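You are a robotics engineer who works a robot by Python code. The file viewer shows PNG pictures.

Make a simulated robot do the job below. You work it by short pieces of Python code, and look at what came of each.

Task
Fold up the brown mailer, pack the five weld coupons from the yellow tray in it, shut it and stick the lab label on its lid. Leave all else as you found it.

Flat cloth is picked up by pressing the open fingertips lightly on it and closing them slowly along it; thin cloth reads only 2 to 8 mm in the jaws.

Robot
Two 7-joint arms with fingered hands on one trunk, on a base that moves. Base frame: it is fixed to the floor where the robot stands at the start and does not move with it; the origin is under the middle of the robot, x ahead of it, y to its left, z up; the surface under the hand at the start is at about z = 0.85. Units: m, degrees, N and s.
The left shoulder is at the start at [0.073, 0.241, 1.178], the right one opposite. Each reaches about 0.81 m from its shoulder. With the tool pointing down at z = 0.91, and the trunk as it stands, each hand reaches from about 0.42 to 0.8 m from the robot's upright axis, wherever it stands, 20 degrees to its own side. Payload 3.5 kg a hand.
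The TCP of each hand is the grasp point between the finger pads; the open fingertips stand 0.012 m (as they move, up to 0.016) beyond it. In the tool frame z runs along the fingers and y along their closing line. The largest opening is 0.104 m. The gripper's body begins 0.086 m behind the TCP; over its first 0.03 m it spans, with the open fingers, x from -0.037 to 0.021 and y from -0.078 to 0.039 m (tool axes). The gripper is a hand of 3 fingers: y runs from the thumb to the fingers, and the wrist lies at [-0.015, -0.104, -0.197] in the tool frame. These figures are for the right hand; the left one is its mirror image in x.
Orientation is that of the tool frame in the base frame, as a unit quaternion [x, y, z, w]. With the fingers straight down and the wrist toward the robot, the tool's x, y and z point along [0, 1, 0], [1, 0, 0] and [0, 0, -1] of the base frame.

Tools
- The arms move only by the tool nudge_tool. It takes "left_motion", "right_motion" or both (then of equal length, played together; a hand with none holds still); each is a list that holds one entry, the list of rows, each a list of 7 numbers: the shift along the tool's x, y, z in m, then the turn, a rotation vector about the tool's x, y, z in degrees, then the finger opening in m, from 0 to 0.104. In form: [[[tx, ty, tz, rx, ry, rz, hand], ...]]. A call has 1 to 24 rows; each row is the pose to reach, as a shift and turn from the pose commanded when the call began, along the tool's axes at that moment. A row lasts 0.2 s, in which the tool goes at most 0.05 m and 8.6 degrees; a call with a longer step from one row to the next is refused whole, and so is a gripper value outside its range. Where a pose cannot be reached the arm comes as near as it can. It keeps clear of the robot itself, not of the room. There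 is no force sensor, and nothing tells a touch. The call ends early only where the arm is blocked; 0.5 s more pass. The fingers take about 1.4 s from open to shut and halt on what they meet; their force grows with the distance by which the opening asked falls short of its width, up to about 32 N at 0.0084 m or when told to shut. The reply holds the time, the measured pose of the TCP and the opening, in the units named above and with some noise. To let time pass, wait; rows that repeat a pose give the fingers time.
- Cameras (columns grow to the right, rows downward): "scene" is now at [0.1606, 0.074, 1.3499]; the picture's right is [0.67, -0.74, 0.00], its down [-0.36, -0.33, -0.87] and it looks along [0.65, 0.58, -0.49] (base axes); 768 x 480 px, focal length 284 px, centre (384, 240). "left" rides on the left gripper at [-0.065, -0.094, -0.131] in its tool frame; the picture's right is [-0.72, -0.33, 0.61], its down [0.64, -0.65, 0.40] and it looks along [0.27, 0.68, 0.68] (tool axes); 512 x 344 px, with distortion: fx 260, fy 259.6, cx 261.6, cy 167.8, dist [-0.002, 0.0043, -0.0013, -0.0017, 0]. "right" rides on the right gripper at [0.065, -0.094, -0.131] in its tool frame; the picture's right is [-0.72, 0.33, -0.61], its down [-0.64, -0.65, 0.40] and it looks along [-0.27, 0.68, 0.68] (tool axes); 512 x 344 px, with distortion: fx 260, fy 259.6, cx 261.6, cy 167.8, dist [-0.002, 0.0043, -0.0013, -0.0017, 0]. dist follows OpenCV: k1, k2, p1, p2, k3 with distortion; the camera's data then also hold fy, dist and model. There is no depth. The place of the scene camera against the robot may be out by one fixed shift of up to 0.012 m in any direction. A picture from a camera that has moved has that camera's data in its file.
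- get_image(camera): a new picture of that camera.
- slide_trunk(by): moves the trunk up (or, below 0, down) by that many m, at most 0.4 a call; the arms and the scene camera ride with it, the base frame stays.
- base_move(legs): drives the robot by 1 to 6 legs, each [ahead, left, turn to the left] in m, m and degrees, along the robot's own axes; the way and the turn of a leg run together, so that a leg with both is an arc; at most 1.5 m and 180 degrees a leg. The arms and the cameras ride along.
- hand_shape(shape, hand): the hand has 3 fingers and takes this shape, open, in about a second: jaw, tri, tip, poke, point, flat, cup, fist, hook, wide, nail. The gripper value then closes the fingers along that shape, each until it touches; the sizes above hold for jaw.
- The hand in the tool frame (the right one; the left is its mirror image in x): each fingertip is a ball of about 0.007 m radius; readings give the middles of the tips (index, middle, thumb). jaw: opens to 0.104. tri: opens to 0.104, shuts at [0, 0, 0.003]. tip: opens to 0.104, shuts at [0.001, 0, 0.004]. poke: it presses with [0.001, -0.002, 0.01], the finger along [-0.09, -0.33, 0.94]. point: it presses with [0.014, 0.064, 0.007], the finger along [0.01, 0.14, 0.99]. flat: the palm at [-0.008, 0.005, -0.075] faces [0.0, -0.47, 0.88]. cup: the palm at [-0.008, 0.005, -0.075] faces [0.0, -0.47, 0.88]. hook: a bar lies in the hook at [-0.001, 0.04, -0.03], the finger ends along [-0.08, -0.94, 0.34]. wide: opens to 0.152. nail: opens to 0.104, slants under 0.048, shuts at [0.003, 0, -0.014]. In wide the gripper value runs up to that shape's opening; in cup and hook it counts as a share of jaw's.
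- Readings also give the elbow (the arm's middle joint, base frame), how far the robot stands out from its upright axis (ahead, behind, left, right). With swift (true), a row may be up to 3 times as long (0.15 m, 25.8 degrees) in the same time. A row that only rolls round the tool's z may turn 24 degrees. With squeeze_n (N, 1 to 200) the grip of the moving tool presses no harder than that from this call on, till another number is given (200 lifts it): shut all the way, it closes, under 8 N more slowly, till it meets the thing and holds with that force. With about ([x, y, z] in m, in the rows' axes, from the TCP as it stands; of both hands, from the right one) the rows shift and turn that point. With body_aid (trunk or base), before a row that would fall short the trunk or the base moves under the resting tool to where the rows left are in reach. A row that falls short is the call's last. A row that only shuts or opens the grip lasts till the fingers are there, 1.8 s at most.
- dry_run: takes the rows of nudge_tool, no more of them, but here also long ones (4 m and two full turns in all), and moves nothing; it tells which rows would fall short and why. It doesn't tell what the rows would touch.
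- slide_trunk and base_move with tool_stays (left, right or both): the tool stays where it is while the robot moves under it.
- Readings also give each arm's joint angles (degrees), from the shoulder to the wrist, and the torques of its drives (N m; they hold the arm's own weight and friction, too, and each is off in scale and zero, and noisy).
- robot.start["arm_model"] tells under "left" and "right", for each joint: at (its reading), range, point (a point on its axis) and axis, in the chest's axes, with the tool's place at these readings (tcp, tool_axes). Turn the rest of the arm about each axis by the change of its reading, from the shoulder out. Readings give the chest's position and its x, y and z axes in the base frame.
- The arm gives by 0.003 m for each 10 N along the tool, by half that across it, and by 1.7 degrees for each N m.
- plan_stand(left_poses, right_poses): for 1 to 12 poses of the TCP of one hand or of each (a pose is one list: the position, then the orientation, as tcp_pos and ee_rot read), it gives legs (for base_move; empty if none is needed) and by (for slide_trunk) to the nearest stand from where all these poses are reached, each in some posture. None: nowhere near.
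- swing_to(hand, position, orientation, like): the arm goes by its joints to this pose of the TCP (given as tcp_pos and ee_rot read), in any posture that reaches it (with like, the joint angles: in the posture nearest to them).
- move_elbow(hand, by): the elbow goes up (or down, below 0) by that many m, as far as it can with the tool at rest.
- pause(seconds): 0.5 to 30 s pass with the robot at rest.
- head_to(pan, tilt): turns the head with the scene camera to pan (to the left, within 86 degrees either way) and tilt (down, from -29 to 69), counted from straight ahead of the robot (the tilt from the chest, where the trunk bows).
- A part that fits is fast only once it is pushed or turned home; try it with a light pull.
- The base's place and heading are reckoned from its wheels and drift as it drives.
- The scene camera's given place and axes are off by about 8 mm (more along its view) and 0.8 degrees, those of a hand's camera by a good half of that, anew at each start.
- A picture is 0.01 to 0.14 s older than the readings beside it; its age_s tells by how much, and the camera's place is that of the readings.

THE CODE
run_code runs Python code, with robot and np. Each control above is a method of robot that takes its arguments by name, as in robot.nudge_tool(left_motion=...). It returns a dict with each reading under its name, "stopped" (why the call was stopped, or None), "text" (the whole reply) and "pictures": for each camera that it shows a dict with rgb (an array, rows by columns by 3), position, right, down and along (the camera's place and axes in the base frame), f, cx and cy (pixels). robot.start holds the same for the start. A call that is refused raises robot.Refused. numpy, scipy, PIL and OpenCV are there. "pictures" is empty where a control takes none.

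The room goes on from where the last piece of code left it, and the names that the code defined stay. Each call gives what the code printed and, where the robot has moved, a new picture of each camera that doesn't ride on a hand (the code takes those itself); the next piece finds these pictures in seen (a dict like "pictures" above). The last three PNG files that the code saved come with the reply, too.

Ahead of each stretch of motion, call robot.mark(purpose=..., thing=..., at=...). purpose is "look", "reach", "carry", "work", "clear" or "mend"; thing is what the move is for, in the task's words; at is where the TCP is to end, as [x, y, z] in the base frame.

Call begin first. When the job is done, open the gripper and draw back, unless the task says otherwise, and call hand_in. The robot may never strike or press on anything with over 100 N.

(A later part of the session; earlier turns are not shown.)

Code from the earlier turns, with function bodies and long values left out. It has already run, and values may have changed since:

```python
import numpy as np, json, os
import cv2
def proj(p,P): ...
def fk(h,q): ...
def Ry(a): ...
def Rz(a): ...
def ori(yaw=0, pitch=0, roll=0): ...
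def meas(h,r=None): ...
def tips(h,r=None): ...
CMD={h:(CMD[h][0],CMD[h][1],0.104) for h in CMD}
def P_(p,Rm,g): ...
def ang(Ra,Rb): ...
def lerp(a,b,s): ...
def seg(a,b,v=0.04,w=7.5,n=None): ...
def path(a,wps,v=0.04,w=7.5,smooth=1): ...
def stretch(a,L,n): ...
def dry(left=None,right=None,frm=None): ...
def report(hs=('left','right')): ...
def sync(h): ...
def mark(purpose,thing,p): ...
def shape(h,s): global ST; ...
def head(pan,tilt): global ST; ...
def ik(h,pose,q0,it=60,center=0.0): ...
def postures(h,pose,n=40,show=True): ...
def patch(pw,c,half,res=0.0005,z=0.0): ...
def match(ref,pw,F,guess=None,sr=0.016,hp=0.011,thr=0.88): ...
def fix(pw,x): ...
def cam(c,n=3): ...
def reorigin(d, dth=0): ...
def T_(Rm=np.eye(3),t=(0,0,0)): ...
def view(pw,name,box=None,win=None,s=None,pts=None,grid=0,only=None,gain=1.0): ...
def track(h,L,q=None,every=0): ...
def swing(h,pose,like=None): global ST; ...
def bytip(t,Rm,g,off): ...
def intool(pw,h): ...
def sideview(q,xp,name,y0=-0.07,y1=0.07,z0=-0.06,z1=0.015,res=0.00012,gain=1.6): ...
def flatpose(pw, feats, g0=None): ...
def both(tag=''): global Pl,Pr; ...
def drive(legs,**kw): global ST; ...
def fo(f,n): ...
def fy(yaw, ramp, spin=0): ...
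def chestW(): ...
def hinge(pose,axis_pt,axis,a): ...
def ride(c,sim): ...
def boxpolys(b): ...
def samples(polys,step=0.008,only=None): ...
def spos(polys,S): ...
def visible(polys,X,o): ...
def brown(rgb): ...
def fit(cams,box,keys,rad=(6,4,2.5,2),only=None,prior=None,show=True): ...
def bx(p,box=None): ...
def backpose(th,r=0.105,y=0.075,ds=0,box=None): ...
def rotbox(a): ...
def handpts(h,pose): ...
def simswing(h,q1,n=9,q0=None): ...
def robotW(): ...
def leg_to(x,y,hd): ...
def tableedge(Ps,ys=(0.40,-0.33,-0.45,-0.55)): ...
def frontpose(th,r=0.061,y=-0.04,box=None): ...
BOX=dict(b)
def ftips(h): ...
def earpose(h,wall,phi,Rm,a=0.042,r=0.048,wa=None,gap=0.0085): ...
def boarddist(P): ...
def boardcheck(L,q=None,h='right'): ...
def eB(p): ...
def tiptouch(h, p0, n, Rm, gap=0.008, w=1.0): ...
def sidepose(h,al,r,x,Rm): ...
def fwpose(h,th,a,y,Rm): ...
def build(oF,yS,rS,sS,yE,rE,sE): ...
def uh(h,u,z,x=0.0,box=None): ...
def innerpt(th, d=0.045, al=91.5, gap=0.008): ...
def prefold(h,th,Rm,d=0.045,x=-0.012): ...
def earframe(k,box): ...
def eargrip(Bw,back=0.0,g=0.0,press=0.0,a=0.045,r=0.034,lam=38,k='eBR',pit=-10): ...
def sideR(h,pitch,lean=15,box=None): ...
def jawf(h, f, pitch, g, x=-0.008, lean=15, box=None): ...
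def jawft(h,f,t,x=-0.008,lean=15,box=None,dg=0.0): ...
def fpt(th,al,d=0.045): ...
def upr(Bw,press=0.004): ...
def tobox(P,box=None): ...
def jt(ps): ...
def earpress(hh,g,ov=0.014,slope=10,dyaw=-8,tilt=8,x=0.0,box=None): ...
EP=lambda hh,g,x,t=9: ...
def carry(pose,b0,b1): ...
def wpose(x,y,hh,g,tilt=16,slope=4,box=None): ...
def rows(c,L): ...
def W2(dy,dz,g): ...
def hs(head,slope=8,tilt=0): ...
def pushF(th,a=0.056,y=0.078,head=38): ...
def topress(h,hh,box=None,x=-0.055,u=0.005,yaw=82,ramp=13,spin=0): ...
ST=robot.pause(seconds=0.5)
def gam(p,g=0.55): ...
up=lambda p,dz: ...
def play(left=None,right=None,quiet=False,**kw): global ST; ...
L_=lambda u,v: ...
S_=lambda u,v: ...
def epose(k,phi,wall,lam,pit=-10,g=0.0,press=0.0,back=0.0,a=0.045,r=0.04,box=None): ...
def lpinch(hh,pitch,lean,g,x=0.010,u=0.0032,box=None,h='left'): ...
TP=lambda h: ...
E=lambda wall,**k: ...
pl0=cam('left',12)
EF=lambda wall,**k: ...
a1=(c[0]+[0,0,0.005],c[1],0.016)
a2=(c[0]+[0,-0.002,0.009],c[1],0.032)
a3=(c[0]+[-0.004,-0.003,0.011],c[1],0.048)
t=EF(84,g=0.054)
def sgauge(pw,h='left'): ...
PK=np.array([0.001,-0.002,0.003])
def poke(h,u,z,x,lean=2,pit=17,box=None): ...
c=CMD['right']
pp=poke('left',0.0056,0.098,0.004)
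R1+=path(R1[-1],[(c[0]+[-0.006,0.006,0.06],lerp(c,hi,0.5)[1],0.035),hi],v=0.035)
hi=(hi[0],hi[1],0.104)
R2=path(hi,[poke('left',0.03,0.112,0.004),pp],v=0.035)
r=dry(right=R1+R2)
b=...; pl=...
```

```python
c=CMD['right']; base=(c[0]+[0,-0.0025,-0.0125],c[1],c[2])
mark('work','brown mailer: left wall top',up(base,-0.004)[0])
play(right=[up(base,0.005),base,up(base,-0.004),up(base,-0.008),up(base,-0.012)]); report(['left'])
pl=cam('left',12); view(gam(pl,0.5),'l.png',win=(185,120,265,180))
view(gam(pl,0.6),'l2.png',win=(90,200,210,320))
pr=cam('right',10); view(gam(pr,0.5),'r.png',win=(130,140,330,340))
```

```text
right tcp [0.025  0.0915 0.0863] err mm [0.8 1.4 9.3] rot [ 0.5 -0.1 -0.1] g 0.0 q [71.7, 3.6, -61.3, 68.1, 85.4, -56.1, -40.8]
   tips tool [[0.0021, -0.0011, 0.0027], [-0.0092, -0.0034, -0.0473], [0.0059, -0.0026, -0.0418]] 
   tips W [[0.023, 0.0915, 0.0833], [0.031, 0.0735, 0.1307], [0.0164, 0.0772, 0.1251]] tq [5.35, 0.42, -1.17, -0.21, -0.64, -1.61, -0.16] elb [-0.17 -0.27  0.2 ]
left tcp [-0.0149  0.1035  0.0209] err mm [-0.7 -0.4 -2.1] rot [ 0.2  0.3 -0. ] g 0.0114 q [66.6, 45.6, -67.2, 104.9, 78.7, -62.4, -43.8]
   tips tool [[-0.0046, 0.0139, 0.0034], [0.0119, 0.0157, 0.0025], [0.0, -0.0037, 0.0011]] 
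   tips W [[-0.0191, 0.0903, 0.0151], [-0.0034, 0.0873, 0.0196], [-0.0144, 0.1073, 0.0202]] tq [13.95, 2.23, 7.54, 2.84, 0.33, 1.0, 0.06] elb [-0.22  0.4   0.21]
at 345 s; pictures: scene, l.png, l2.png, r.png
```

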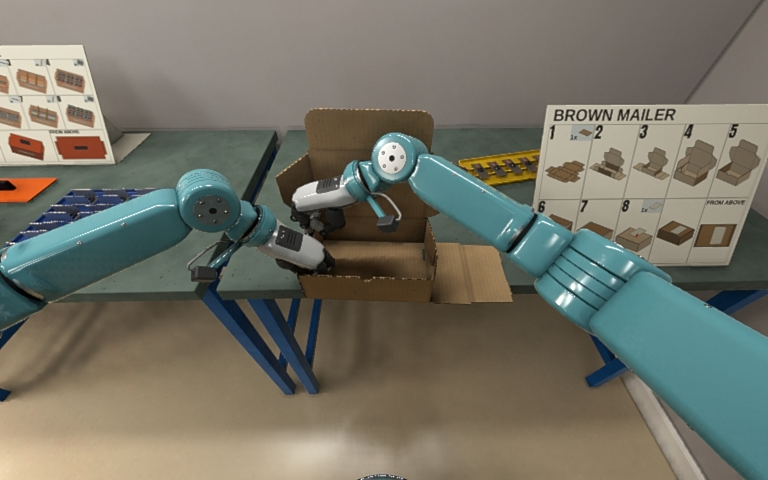

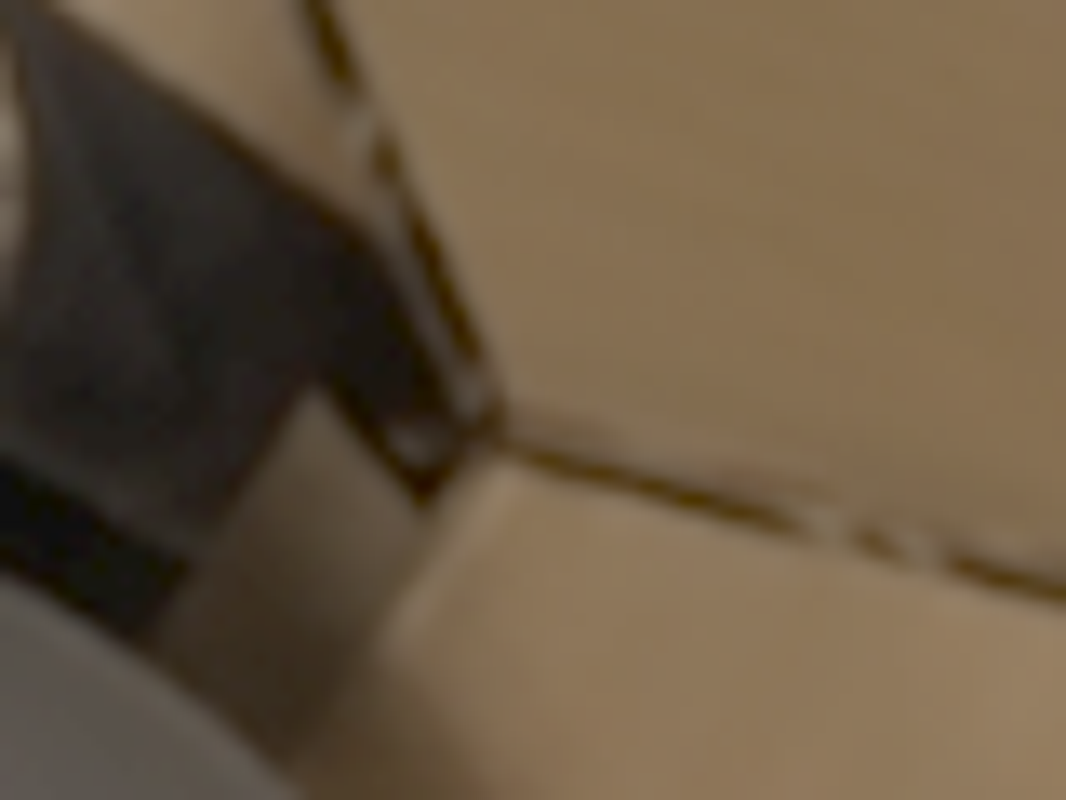

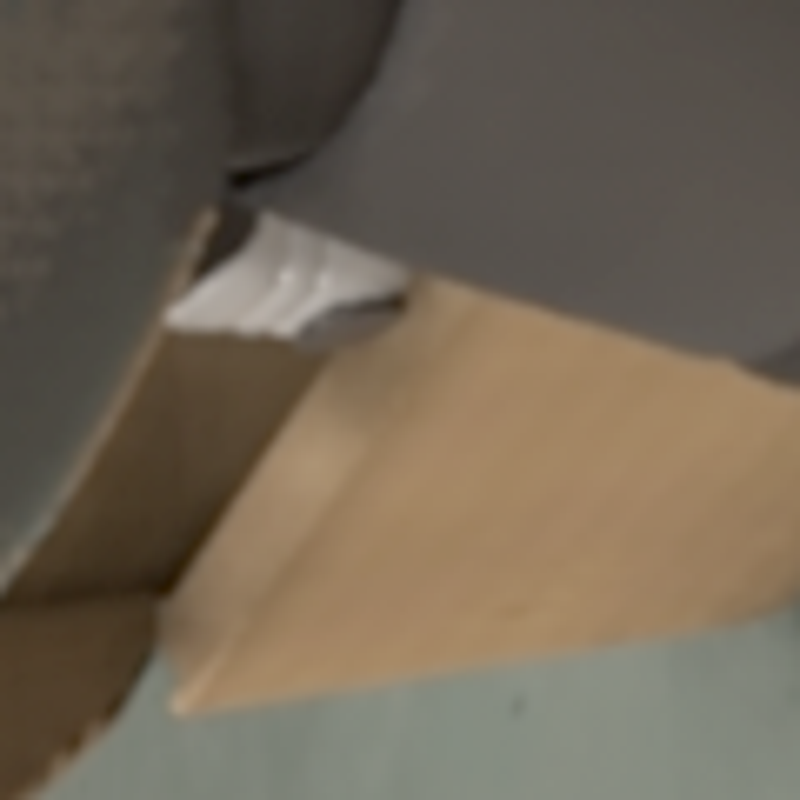

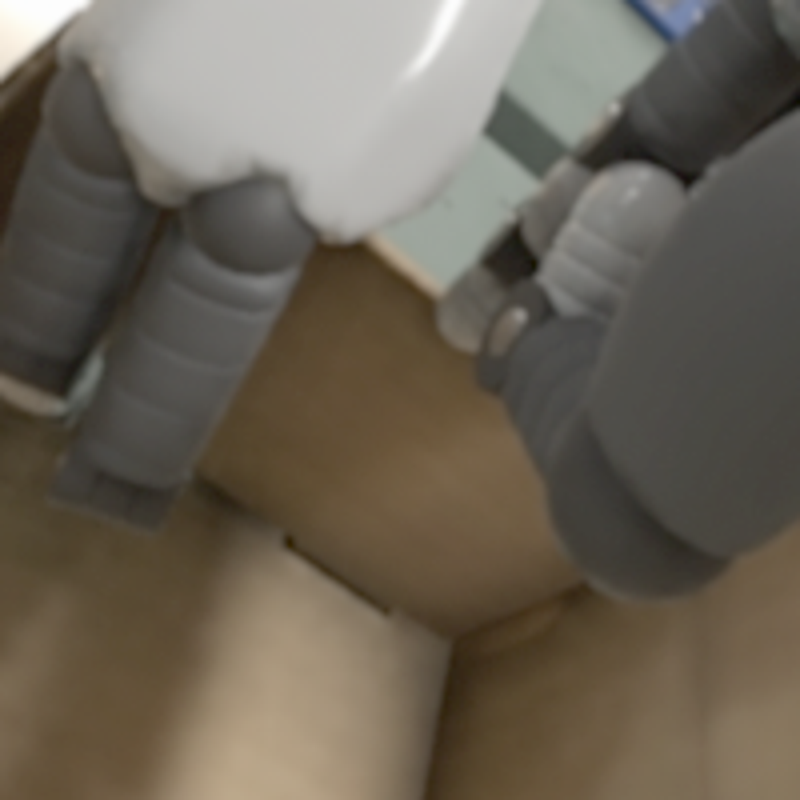

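```python
lc=CMD['left']
play(left=[up(lc,-0.002),up(lc,-0.004),up(lc,-0.005),up(lc,-0.005)],right=[up(base,-0.015),up(base,-0.018),up(base,-0.021),up(base,-0.021)])
pl=cam('left',12); view(gam(pl,0.5),'l.png',win=(185,120,265,180))
pr=cam('right',10); view(gam(pr,0.5),'r.png',win=(130,140,330,340))
```

```text
left tcp [-0.0153  0.1043  0.0201] err mm [-1.1  0.4  2.1] rot [ 0.1 -0.1  0.2] g 0.0114 q [66.3, 45.6, -67.1, 104.8, 78.5, -62.0, -44.0]
   tips tool [[-0.0046, 0.0139, 0.0034], [0.0119, 0.0157, 0.0025], [0.0024, -0.0034, 0.0014]] 
   tips W [[-0.0194, 0.0911, 0.0143], [-0.0037, 0.0882, 0.0189], [-0.0125, 0.1077, 0.0197]] tq [10.9, 1.08, 4.89, 2.08, 0.46, 0.65, -0.01] elb [-0.22  0.4   0.22]
right tcp [0.0248 0.0916 0.0859] err mm [ 0.7  1.5 17.9] rot [ 1.  -0.4 -0.2] g 0.0 q [71.2, 3.7, -61.0, 68.0, 85.6, -55.6, -41.5]
   tips tool [[0.0021, -0.0003, 0.0037], [-0.0092, -0.0034, -0.0473], [0.0059, -0.0026, -0.0418]] 
   tips W [[0.0229, 0.0926, 0.0822], [0.0305, 0.0731, 0.1302], [0.0159, 0.0769, 0.1246]] tq [0.8, 1.32, -8.19, -4.11, -1.81, -3.65, -0.26] elb [-0.17 -0.27  0.2 ]
at 346 s; pictures: scene, l.png, r.png
```

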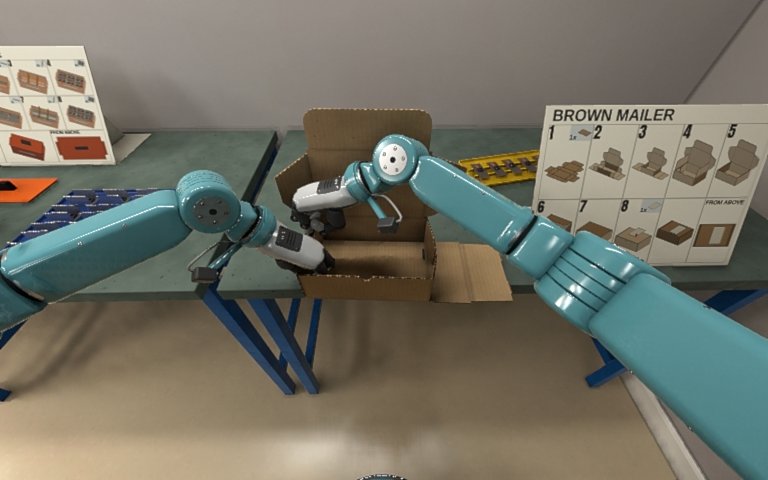

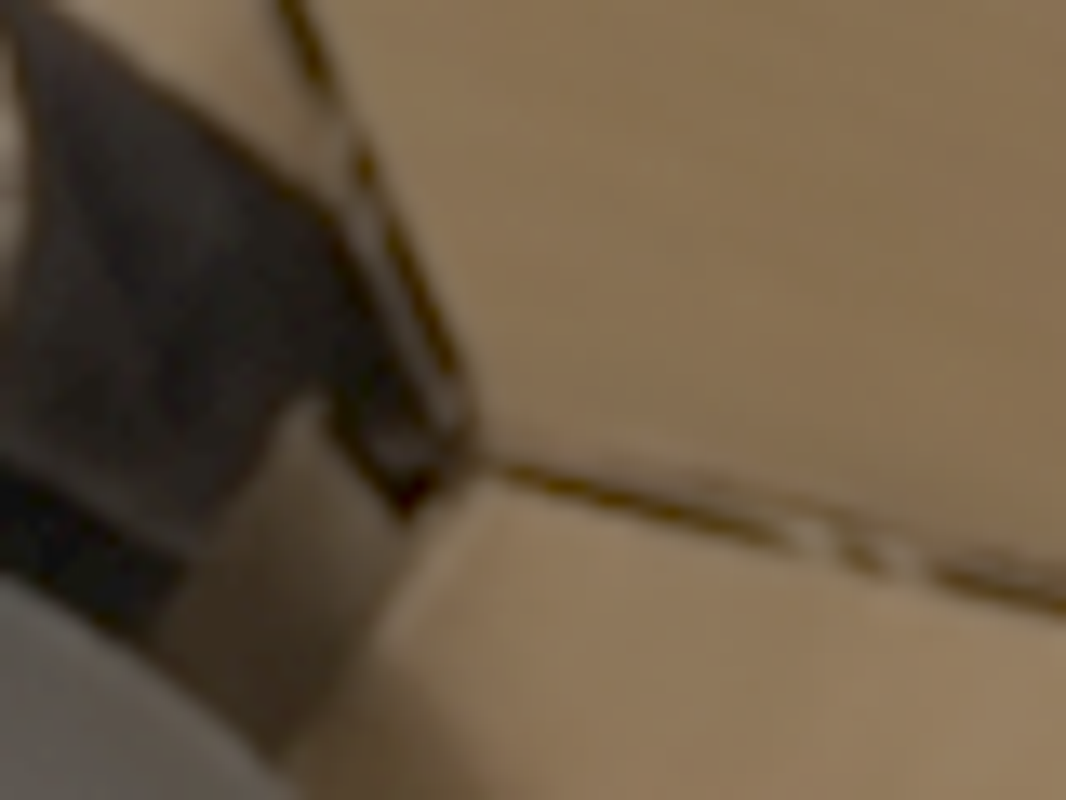

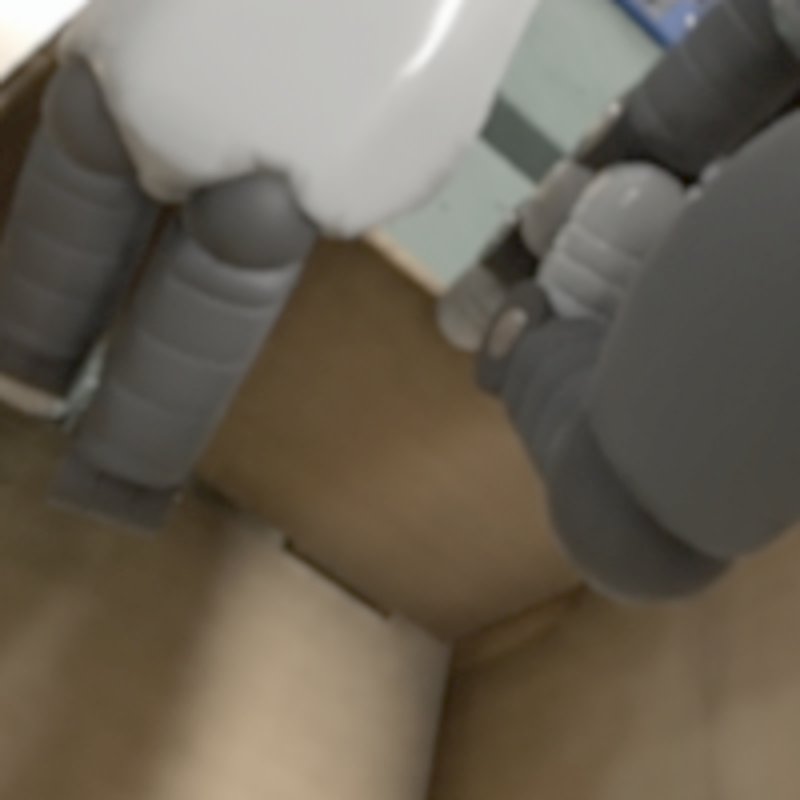

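```python
def force(h,t0,t1=None,q=None,off=np.zeros(3)):
    q=q if q is not None else ST[h+'_joint angles']; t1=t1 if t1 is not None else ST[h+'_joint torques']
    cp,cR=chestW(); p,Rm,pts,ax=fk(h,np.array(q,float)); p=p+Rm@off
    J=np.cross(ax,p-pts); f,res,_,_=np.linalg.lstsq(J,np.array(t1)-np.array(t0),rcond=None)
    return np.round(cR@f,1),np.round(J@f-(np.array(t1)-np.array(t0)),1)
T0=[10.55,-1.24,5.08,4.14,0.34,0.79,0.12]
print(force('right',T0)); print(force('right',T0,[5.35,0.42,-1.17,-0.21,-0.64,-1.61,-0.16]))
pr=cam('right',30); view(gam(pr,0.6),'r.png',win=(170,250,255,310))
pl=cam('left',30); view(gam(pl,0.4),'l.png',win=(198,138,238,168),grid=5)
# profile across the foot line
def prof(pw,xs,n=25):
    out=[]
    for x in xs:
        P=np.array([uh('left',u,0.0026,x) for u in np.linspace(-0.006,0.018,n)]); uv=proj(pw,P).astype(np.float32)-0.5
        out.append(cv2.remap(pw['rgb'].astype(np.float32),uv[None,:,0],uv[None,:,1],cv2.INTER_CUBIC)[0])
    return np.mean(out,0)
np.set_printoptions(linewidth=200)
for xs in([0.010,0.013,0.016],[0.03,0.035,0.04,0.045],[0.061,0.064]):
    p_=prof(pr,xs); print(np.round(p_[:,0]).astype(int)); print(np.round(100*p_[:,1]/p_[:,0]).astype(int))
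```

```text
(array([  2.3,   4.2, -29.5]), array([-3.3,  1. ,  3. ,  1.9, -0.6,  1.7,  0. ]))
(array([  0.9,   1.2, -14.7]), array([-1.3,  0.5,  1.1,  1.1, -0.4,  0.9,  0.1]))
[26 25 23 22 21 20 18 15 14 16 18 21 22 23 23 25 26 27 28 30 31 32 33 35 35]
[65 64 66 64 64 64 66 71 73 74 74 75 74 73 72 72 72 72 73 73 71 72 70 70 71]
[ 36  35  33  32  30  29  26  20  19  37  60  72  75  76  78  81  84  87  90  92  94  96  98 101 104]
[69 68 68 68 69 69 70 67 61 77 81 81 80 79 80 79 80 79 80 79 79 79 79 79 79]
[30 28 27 25 24 26 32 37 40 43 46 48 49 50 51 52 53 55 55 57 59 60 63 65 67]
[67 66 65 65 64 69 72 75 75 76 76 76 76 77 78 78 78 77 78 77 77 77 77 78 78]
at 346 s; pictures: r.png, l.png
```

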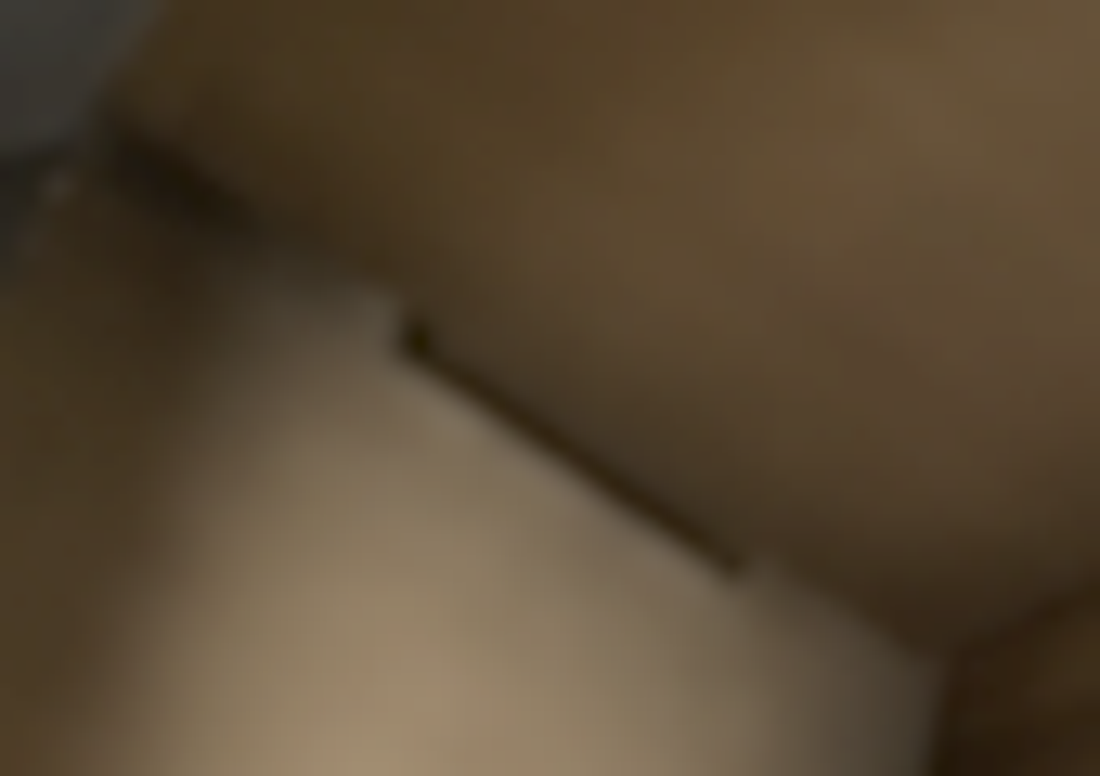

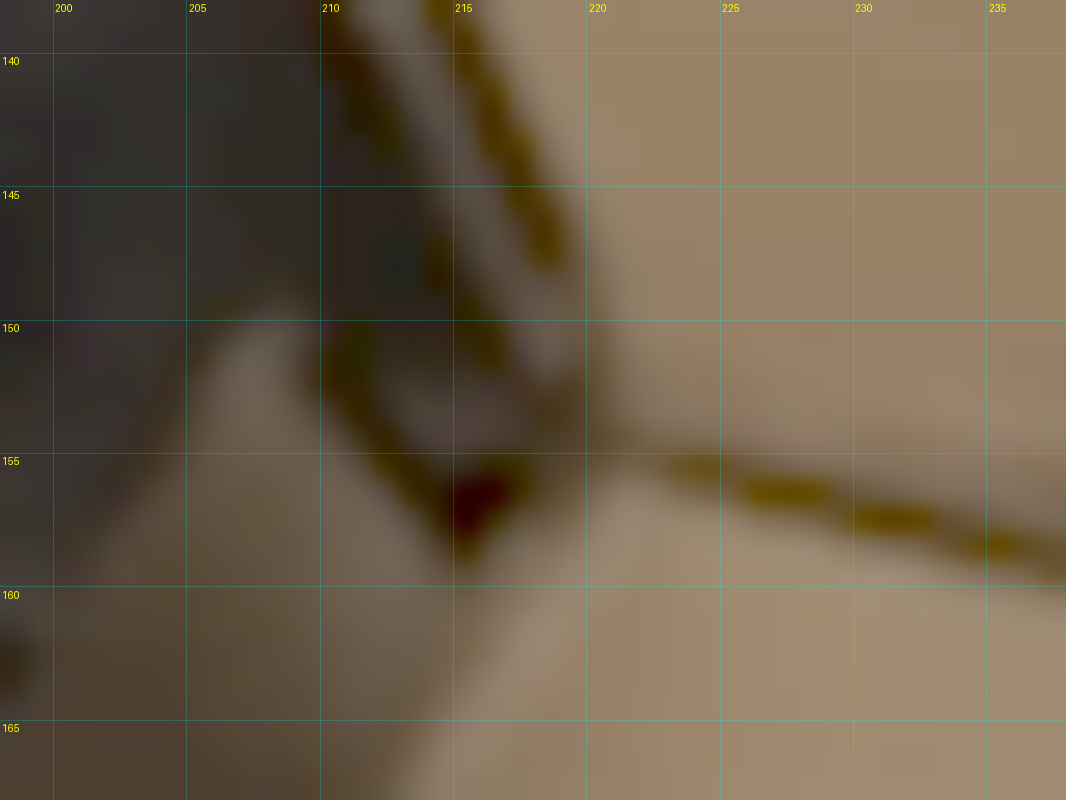

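```python
play(right=[up(base,-0.024),up(base,-0.027),up(base,-0.030),up(base,-0.033),up(base,-0.033)]); report(['left'])
print(force('right',T0))
pr=cam('right',20); view(gam(pr,0.6),'r.png',win=(170,250,255,310))
pl=cam('left',20); view(gam(pl,0.4),'l.png',win=(198,138,238,168),grid=5)
for xs in([0.03,0.035,0.04,0.045],[0.061,0.064]):
    p_=prof(pr,xs); print(np.round(p_[:,0]).astype(int)); print(np.round(100*p_[:,1]/p_[:,0]).astype(int))
```

```text
right tcp [0.0222 0.0948 0.0831] err mm [-1.9  4.7 27.1] rot [ 2.5 -0.6  0. ] g 0.0 q [69.9, 3.7, -60.4, 67.9, 86.3, -54.6, -43.5]
   tips tool [[-0.0007, 0.0113, 0.0061], [-0.0092, -0.0034, -0.0473], [0.0059, -0.0026, -0.0418]] 
   tips W [[0.0241, 0.1074, 0.0812], [0.0279, 0.0752, 0.1269], [0.0133, 0.0791, 0.1213]] tq [-2.62, 5.15, -11.73, -10.75, -4.06, -5.24, -0.59] elb [-0.17 -0.27  0.19]
left tcp [-0.0156  0.1058  0.0192] err mm [-1.5  2.   1.2] rot [-0.5 -0.4  0.1] g 0.0114 q [65.8, 46.1, -66.8, 104.7, 78.8, -61.3, -44.8]
   tips tool [[-0.0038, 0.0127, 0.0021], [0.0127, 0.0128, 0.0018], [0.0024, -0.0062, 0.0021]] 
   tips W [[-0.0193, 0.0936, 0.0151], [-0.0034, 0.0925, 0.0194], [-0.0125, 0.112, 0.0183]] tq [9.76, -1.24, 5.01, 4.51, 1.26, 1.02, 0.15] elb [-0.22  0.41  0.21]
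(array([ 10.9,   6. , -43.6]), array([-4.2,  1.7,  3.2,  3.3, -0.9,  3.1, -0.1]))
[ 51  50  48  47  44  39  35  52  77  87  89  90  93  98 101 103 105 107 109 112 115 116 117 118 119]
[72 73 73 73 73 72 70 77 81 81 80 80 79 79 80 80 79 79 79 79 79 80 79 80 79]
[37 36 34 33 37 45 50 52 53 55 56 59 62 66 70 72 74 76 78 80 82 83 84 87 89]
[71 70 71 70 73 77 77 78 78 77 78 79 79 80 79 79 79 78 79 79 79 79 79 79 79]
at 348 s; pictures: scene, r.png, l.png
```

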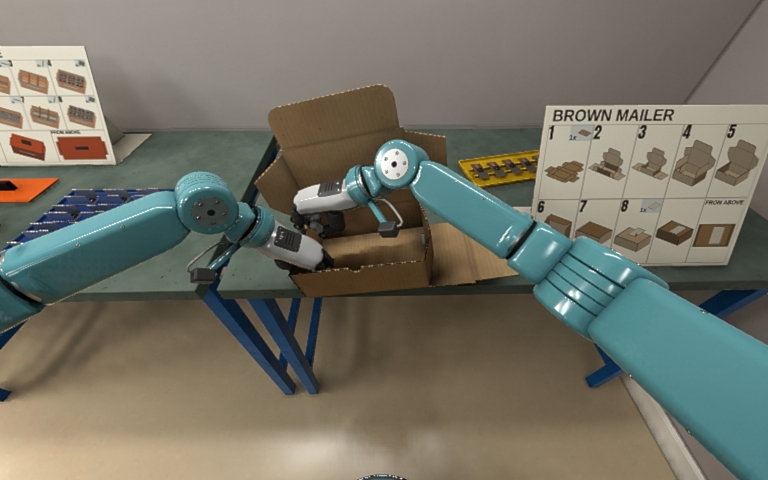

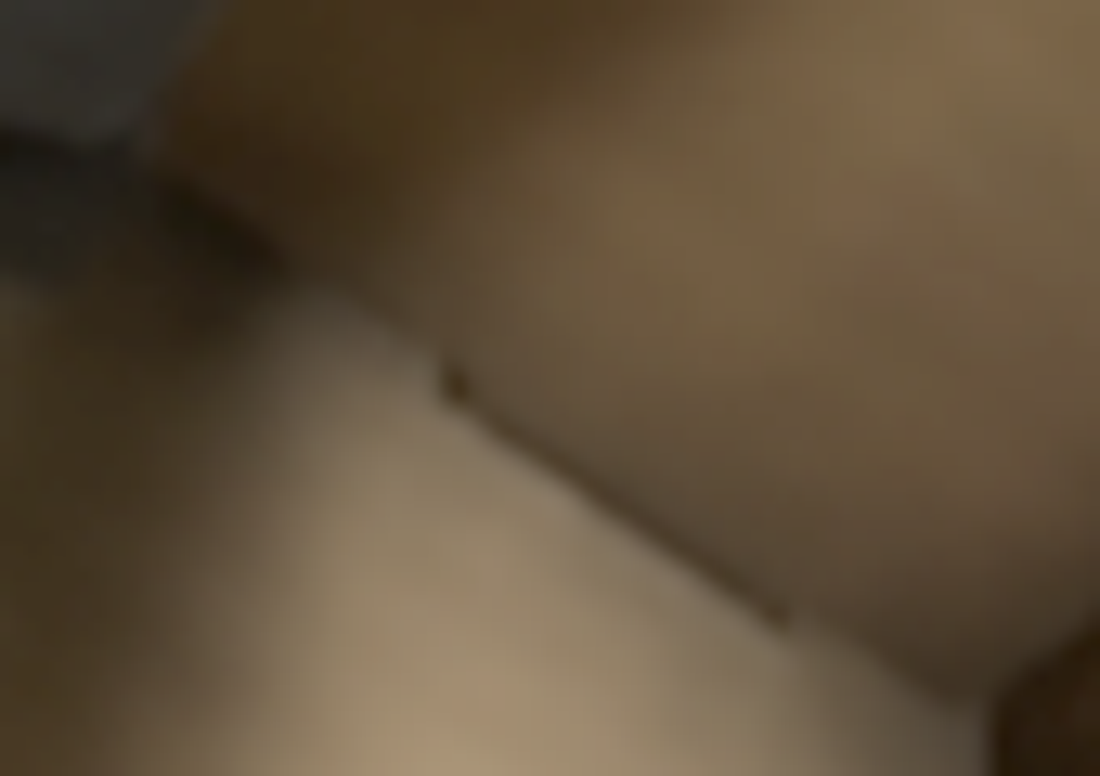

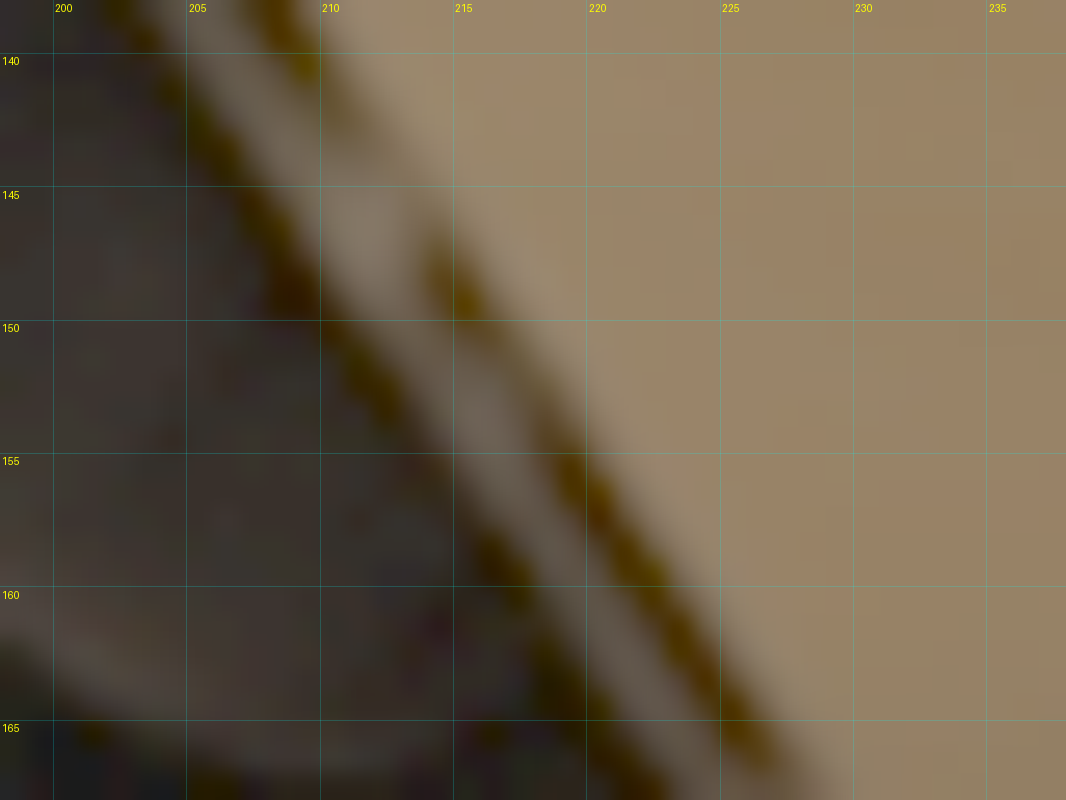

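```python
view(gam(pl,0.45),'a.png',win=(185,140,265,200))
mark('mend','brown mailer: left wall top',up(base,-0.01)[0])
sh=lambda p,d:(p[0]+np.array(d,float),p[1],p[2])
play(right=[sh(base,[0,-0.002,-0.028]),sh(base,[0,-0.004,-0.022]),sh(base,[0,-0.004,-0.016]),sh(base,[0,-0.003,-0.012]),sh(base,[0,-0.003,-0.012])]); report(['left'])
print(force('right',T0))
pr=cam('right',20); view(gam(pr,0.6),'r.png',win=(130,140,330,340))
pl=cam('left',20); view(gam(pl,0.45),'l.png',win=(185,120,265,180))
```

```text
right tcp [0.0201 0.0895 0.0867] err mm [-4.1  2.4  9.7] rot [0.5 0.1 0.2] g 0.0 q [71.1, 4.0, -60.8, 68.8, 85.4, -56.5, -40.9]
   tips tool [[0.004, -0.0039, 0.0022], [-0.0092, -0.0034, -0.0473], [0.0059, -0.0026, -0.0418]] 
   tips W [[0.0159, 0.0868, 0.0833], [0.0263, 0.0715, 0.1311], [0.0117, 0.0751, 0.1256]] tq [6.68, 3.41, -0.28, -2.35, -1.75, -0.84, -0.47] elb [-0.17 -0.27  0.2 ]
left tcp [-0.015   0.104   0.0201] err mm [-0.8  0.1  2.1] rot [-0.  -0.4  0. ] g 0.0113 q [66.2, 45.6, -67.2, 105.1, 78.0, -61.7, -43.8]
   tips tool [[-0.0036, 0.013, 0.0026], [0.0123, 0.0137, 0.0028], [0.0023, -0.0036, 0.002]] 
   tips W [[-0.0183, 0.0915, 0.0154], [-0.0029, 0.0898, 0.0191], [-0.0121, 0.1076, 0.0191]] tq [9.69, 3.38, 4.49, 1.43, 0.06, 0.01, -0.05] elb [-0.23  0.4   0.21]
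(array([  7.7,  -0.2, -15.7]), array([-1.4,  0.5,  1.2,  1.2, -0.6,  0.9,  0.1]))
at 349 s; pictures: scene, a.png, r.png, l.png
```

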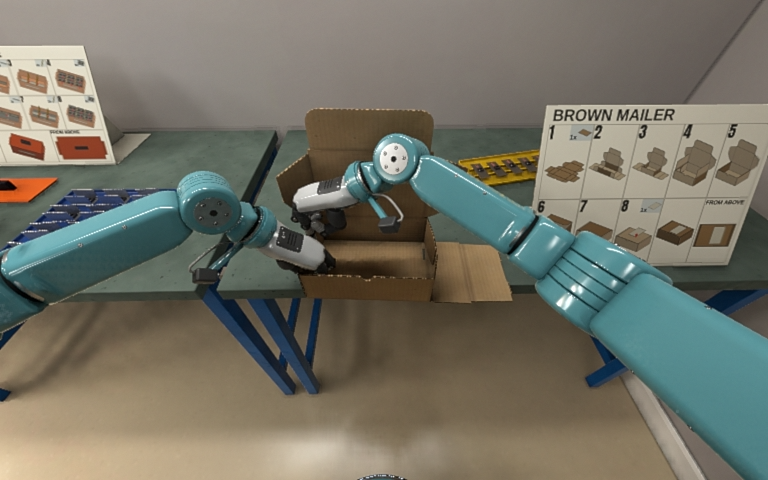

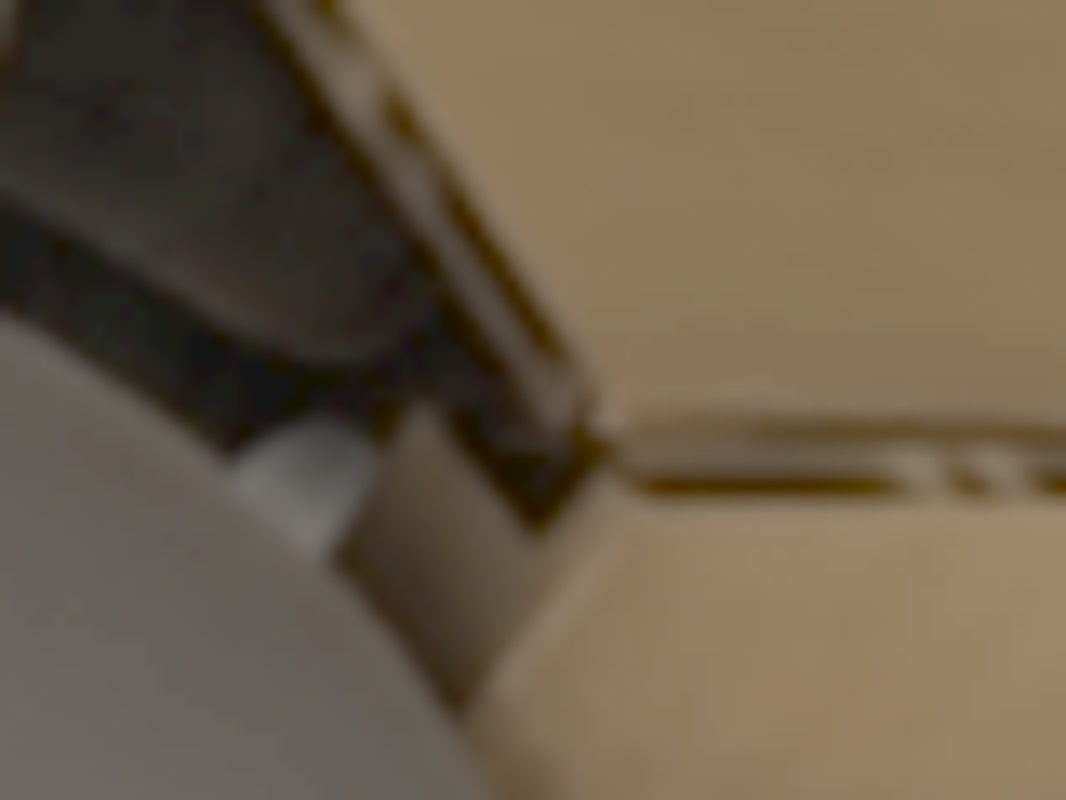

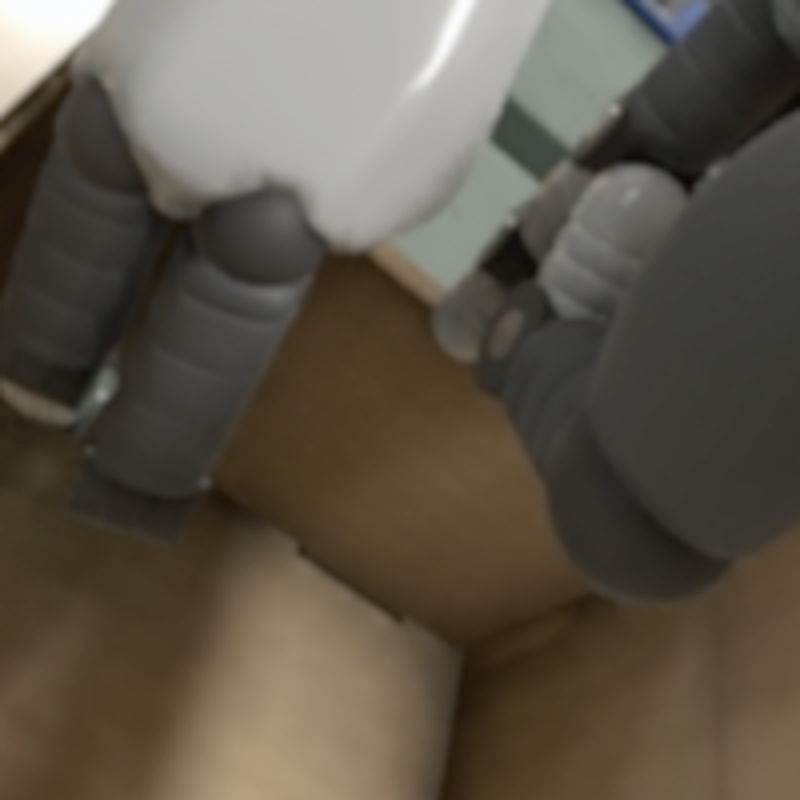

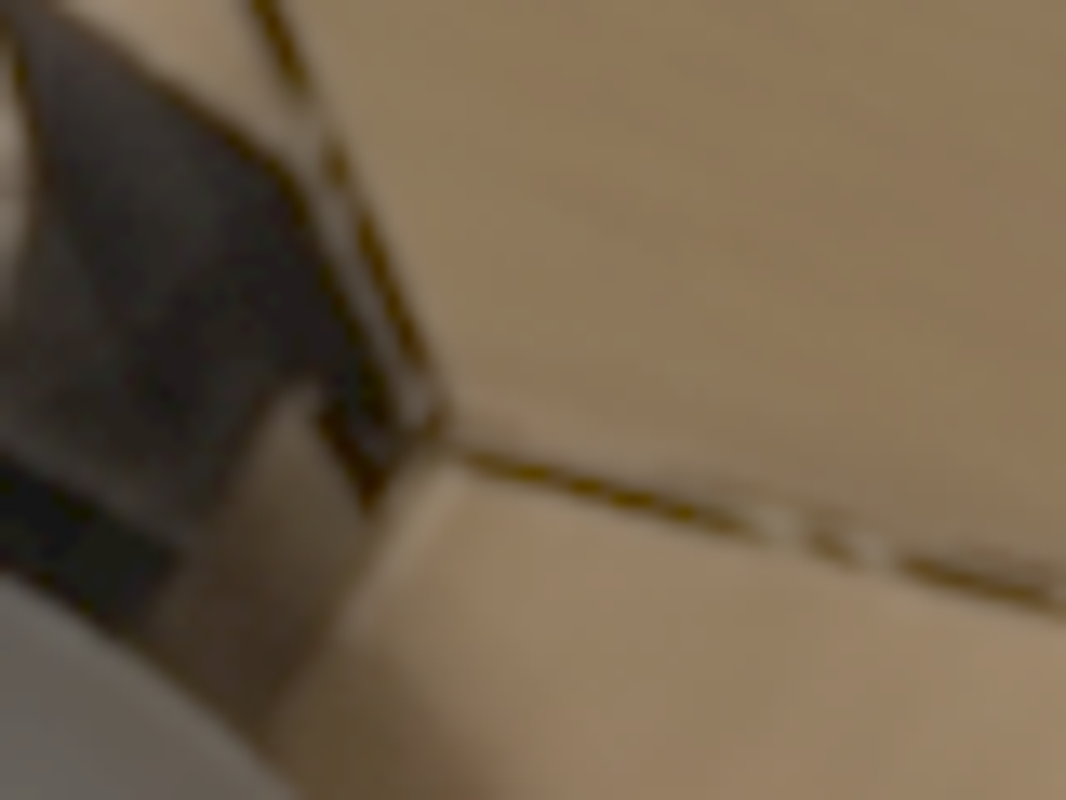

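```python
lc=CMD['left']; lo=(lc[0]+[0,-0.001,0.003],lc[1],0.026)
mark('clear','brown mailer: left wall (check that the tabs hold)',sh(base,[0,0,0.006])[0])
play(left=[lo]*3,quiet=True)
pl=cam('left',12); view(gam(pl,0.45),'a.png',win=(175,110,275,190))
play(right=[sh(base,[0,-0.002,-0.008]),sh(base,[0,-0.001,-0.003]),sh(base,[0,0,0.002]),sh(base,[0,0,0.006])]); report(['left'])
pr=cam('right',12); view(gam(pr,0.6),'r.png',win=(130,140,330,340))
pl=cam('left',12); view(gam(pl,0.45),'l.png',win=(175,110,275,190))
ps=cam('scene'); b=fit([ps],BOX,['x','y','yaw','F','B'])
```

```text
right tcp [0.0244 0.0904 0.0953] err mm [0.3 0.3 0.3] rot [-0.1  0.   0.1] g 0.0 q [72.5, 3.6, -60.6, 68.8, 84.9, -57.6, -39.5]
   tips tool [[0.0017, 0.0008, 0.0026], [-0.0092, -0.0034, -0.0473], [0.0059, -0.0026, -0.0418]] 
   tips W [[0.0229, 0.0921, 0.093], [0.0306, 0.0728, 0.1399], [0.016, 0.0765, 0.1343]] tq [11.15, -0.95, 5.06, 4.48, 0.51, 0.62, 0.1] elb [-0.17 -0.27  0.2 ]
left tcp [-0.0132  0.1035  0.0208] err mm [ 0.9  0.6 -0.2] rot [ 0.  -0.1 -0.1] g 0.0247 q [66.4, 45.5, -67.1, 105.0, 78.3, -62.0, -43.8]
   tips tool [[-0.0056, 0.0203, 0.004], [0.0116, 0.0193, 0.0041], [-0.0003, -0.0206, 0.0037]] 
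   tips W [[-0.0185, 0.084, 0.0135], [-0.0018, 0.0839, 0.0177], [-0.0117, 0.1243, 0.0193]] tq [10.59, 2.63, 5.47, 1.64, 0.15, 0.43, 0.04] elb [-0.22  0.41  0.21]
{'x': 0.0111, 'y': -0.0178, 'yaw': -3.4, 'F': 91.0, 'B': 92.5} n [449] med 0.44
at 352 s; pictures: scene, a.png, r.png, l.png
```

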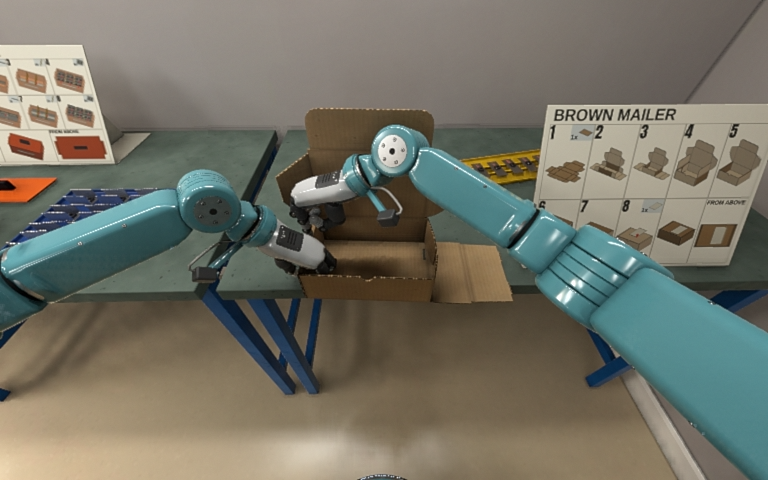

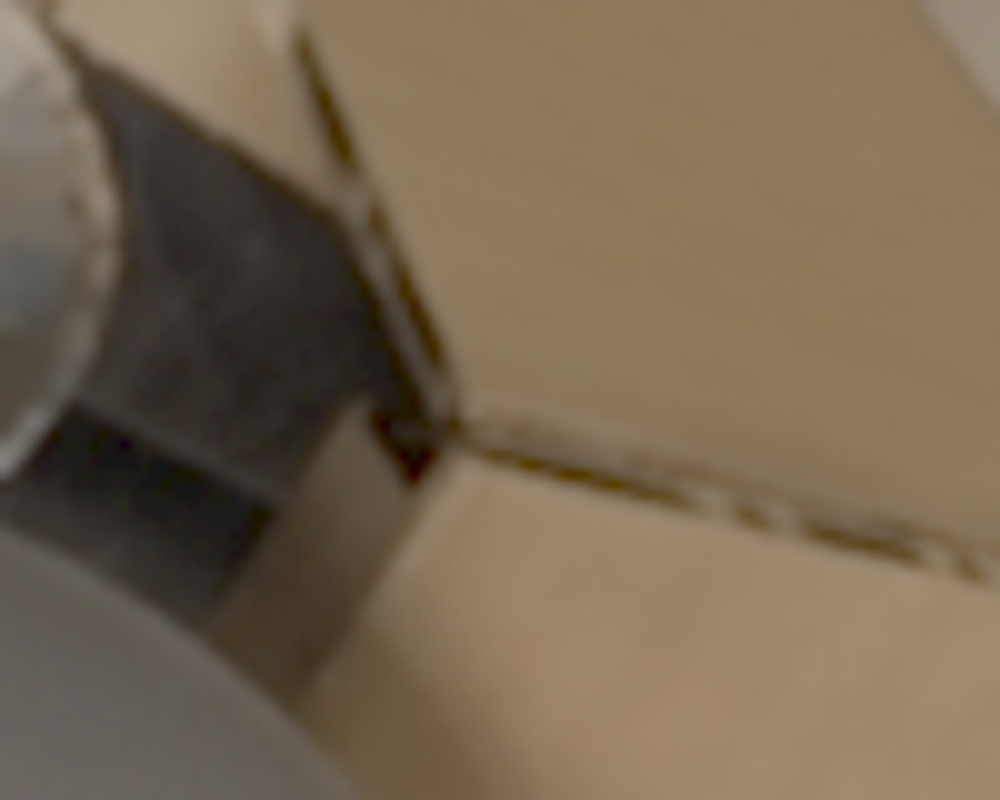

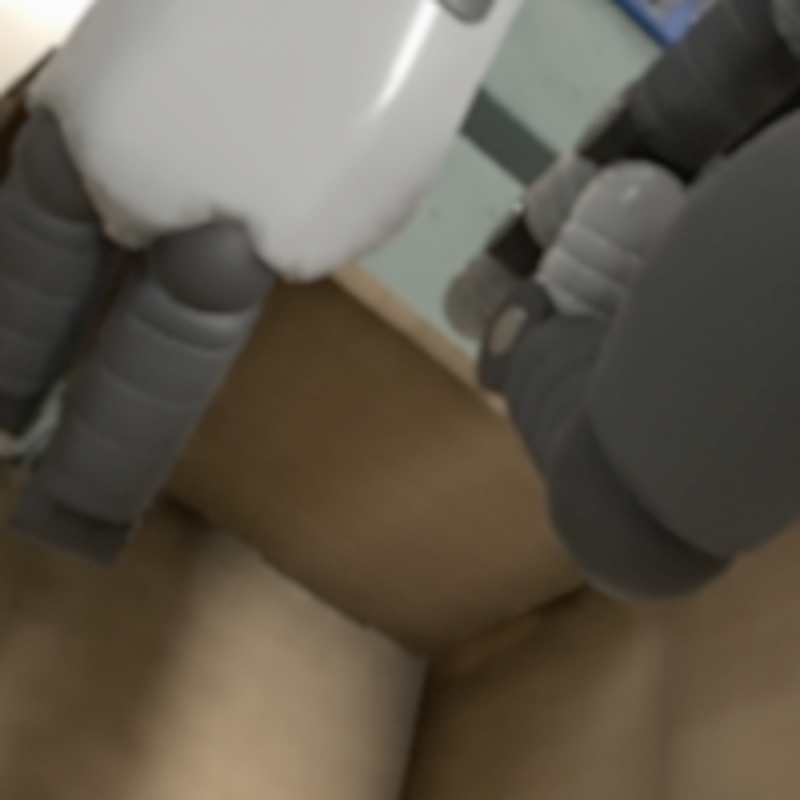

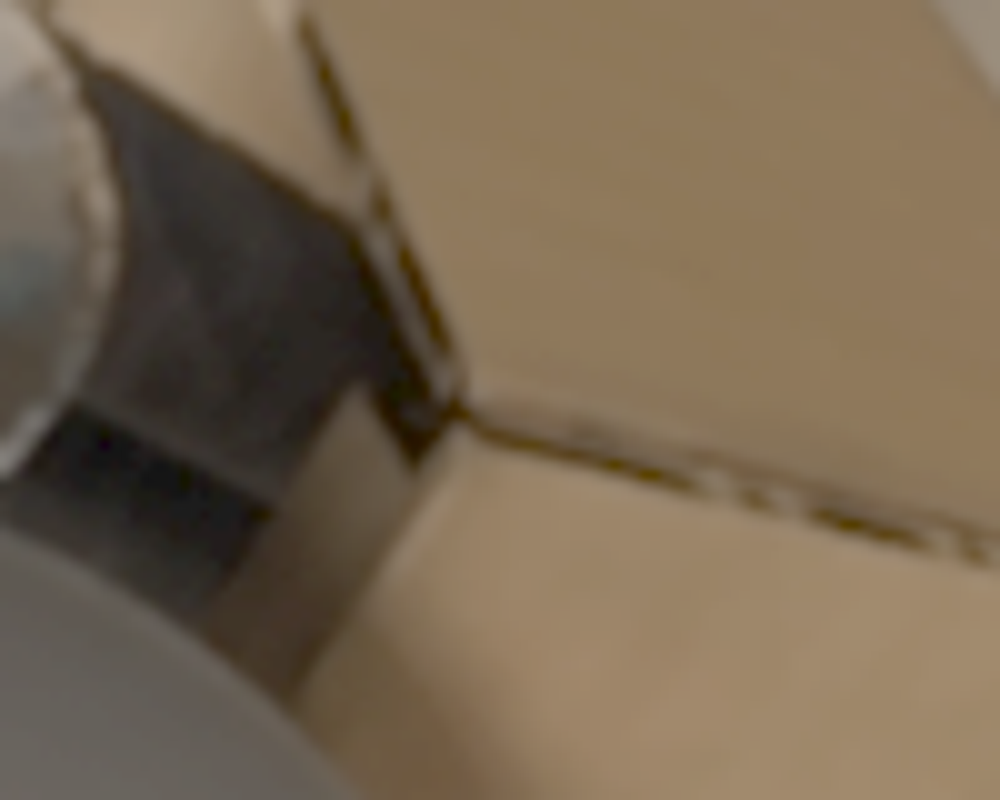

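```python
BOX.update({k:b[k] for k in('x','y','yaw')}); BOX.update(F=90,B=90,sL=82,iL=98)
print(np.round(tobox(tips('right')[0]),4),np.round(tobox(CMD['right'][0]+CMD['right'][1]@[0.002,0,0.003]),4))
b0=sh(base,[0,0.0005,-0.0025])
P=lambda d: sh(b0,[-0.00008*0+0.0,-0.19*d,-d])
mark('work','brown mailer: left wall top',P(0.003)[0])
play(right=[sh(b0,[0,0,0.003]),P(0.002),P(0.008),P(0.014),P(0.019),P(0.023),P(0.025),P(0.025)])
print(force('right',T0))
pr=cam('right',12); view(gam(pr,0.6),'r.png',win=(130,140,330,340))
pl=cam('left',16); view(gam(pl,0.45),'l.png',win=(175,110,275,190))
```

```text
[0.0053 0.1105 0.093 ] [0.0047 0.1095 0.092 ]
right tcp [0.0242 0.0893 0.0824] err mm [ 0.   3.4 20.9] rot [ 1.5 -0.7 -0. ] g 0.0 q [70.2, 3.8, -60.0, 68.1, 85.3, -55.8, -42.8]
   tips tool [[0.002, 0.0015, 0.0042], [-0.0092, -0.0034, -0.0473], [0.0059, -0.0026, -0.0418]] 
   tips W [[0.0226, 0.0922, 0.0788], [0.0298, 0.0704, 0.1265], [0.0152, 0.0742, 0.1209]] tq [-0.44, 3.77, -8.33, -6.98, -2.66, -4.35, -0.41] elb [-0.17 -0.27  0.19]
(array([  5.6,   2.6, -33.6]), array([-3.1,  1.3,  2.4,  2.6, -0.8,  2.3, -0. ]))
at 354 s; pictures: scene, r.png, l.png
```

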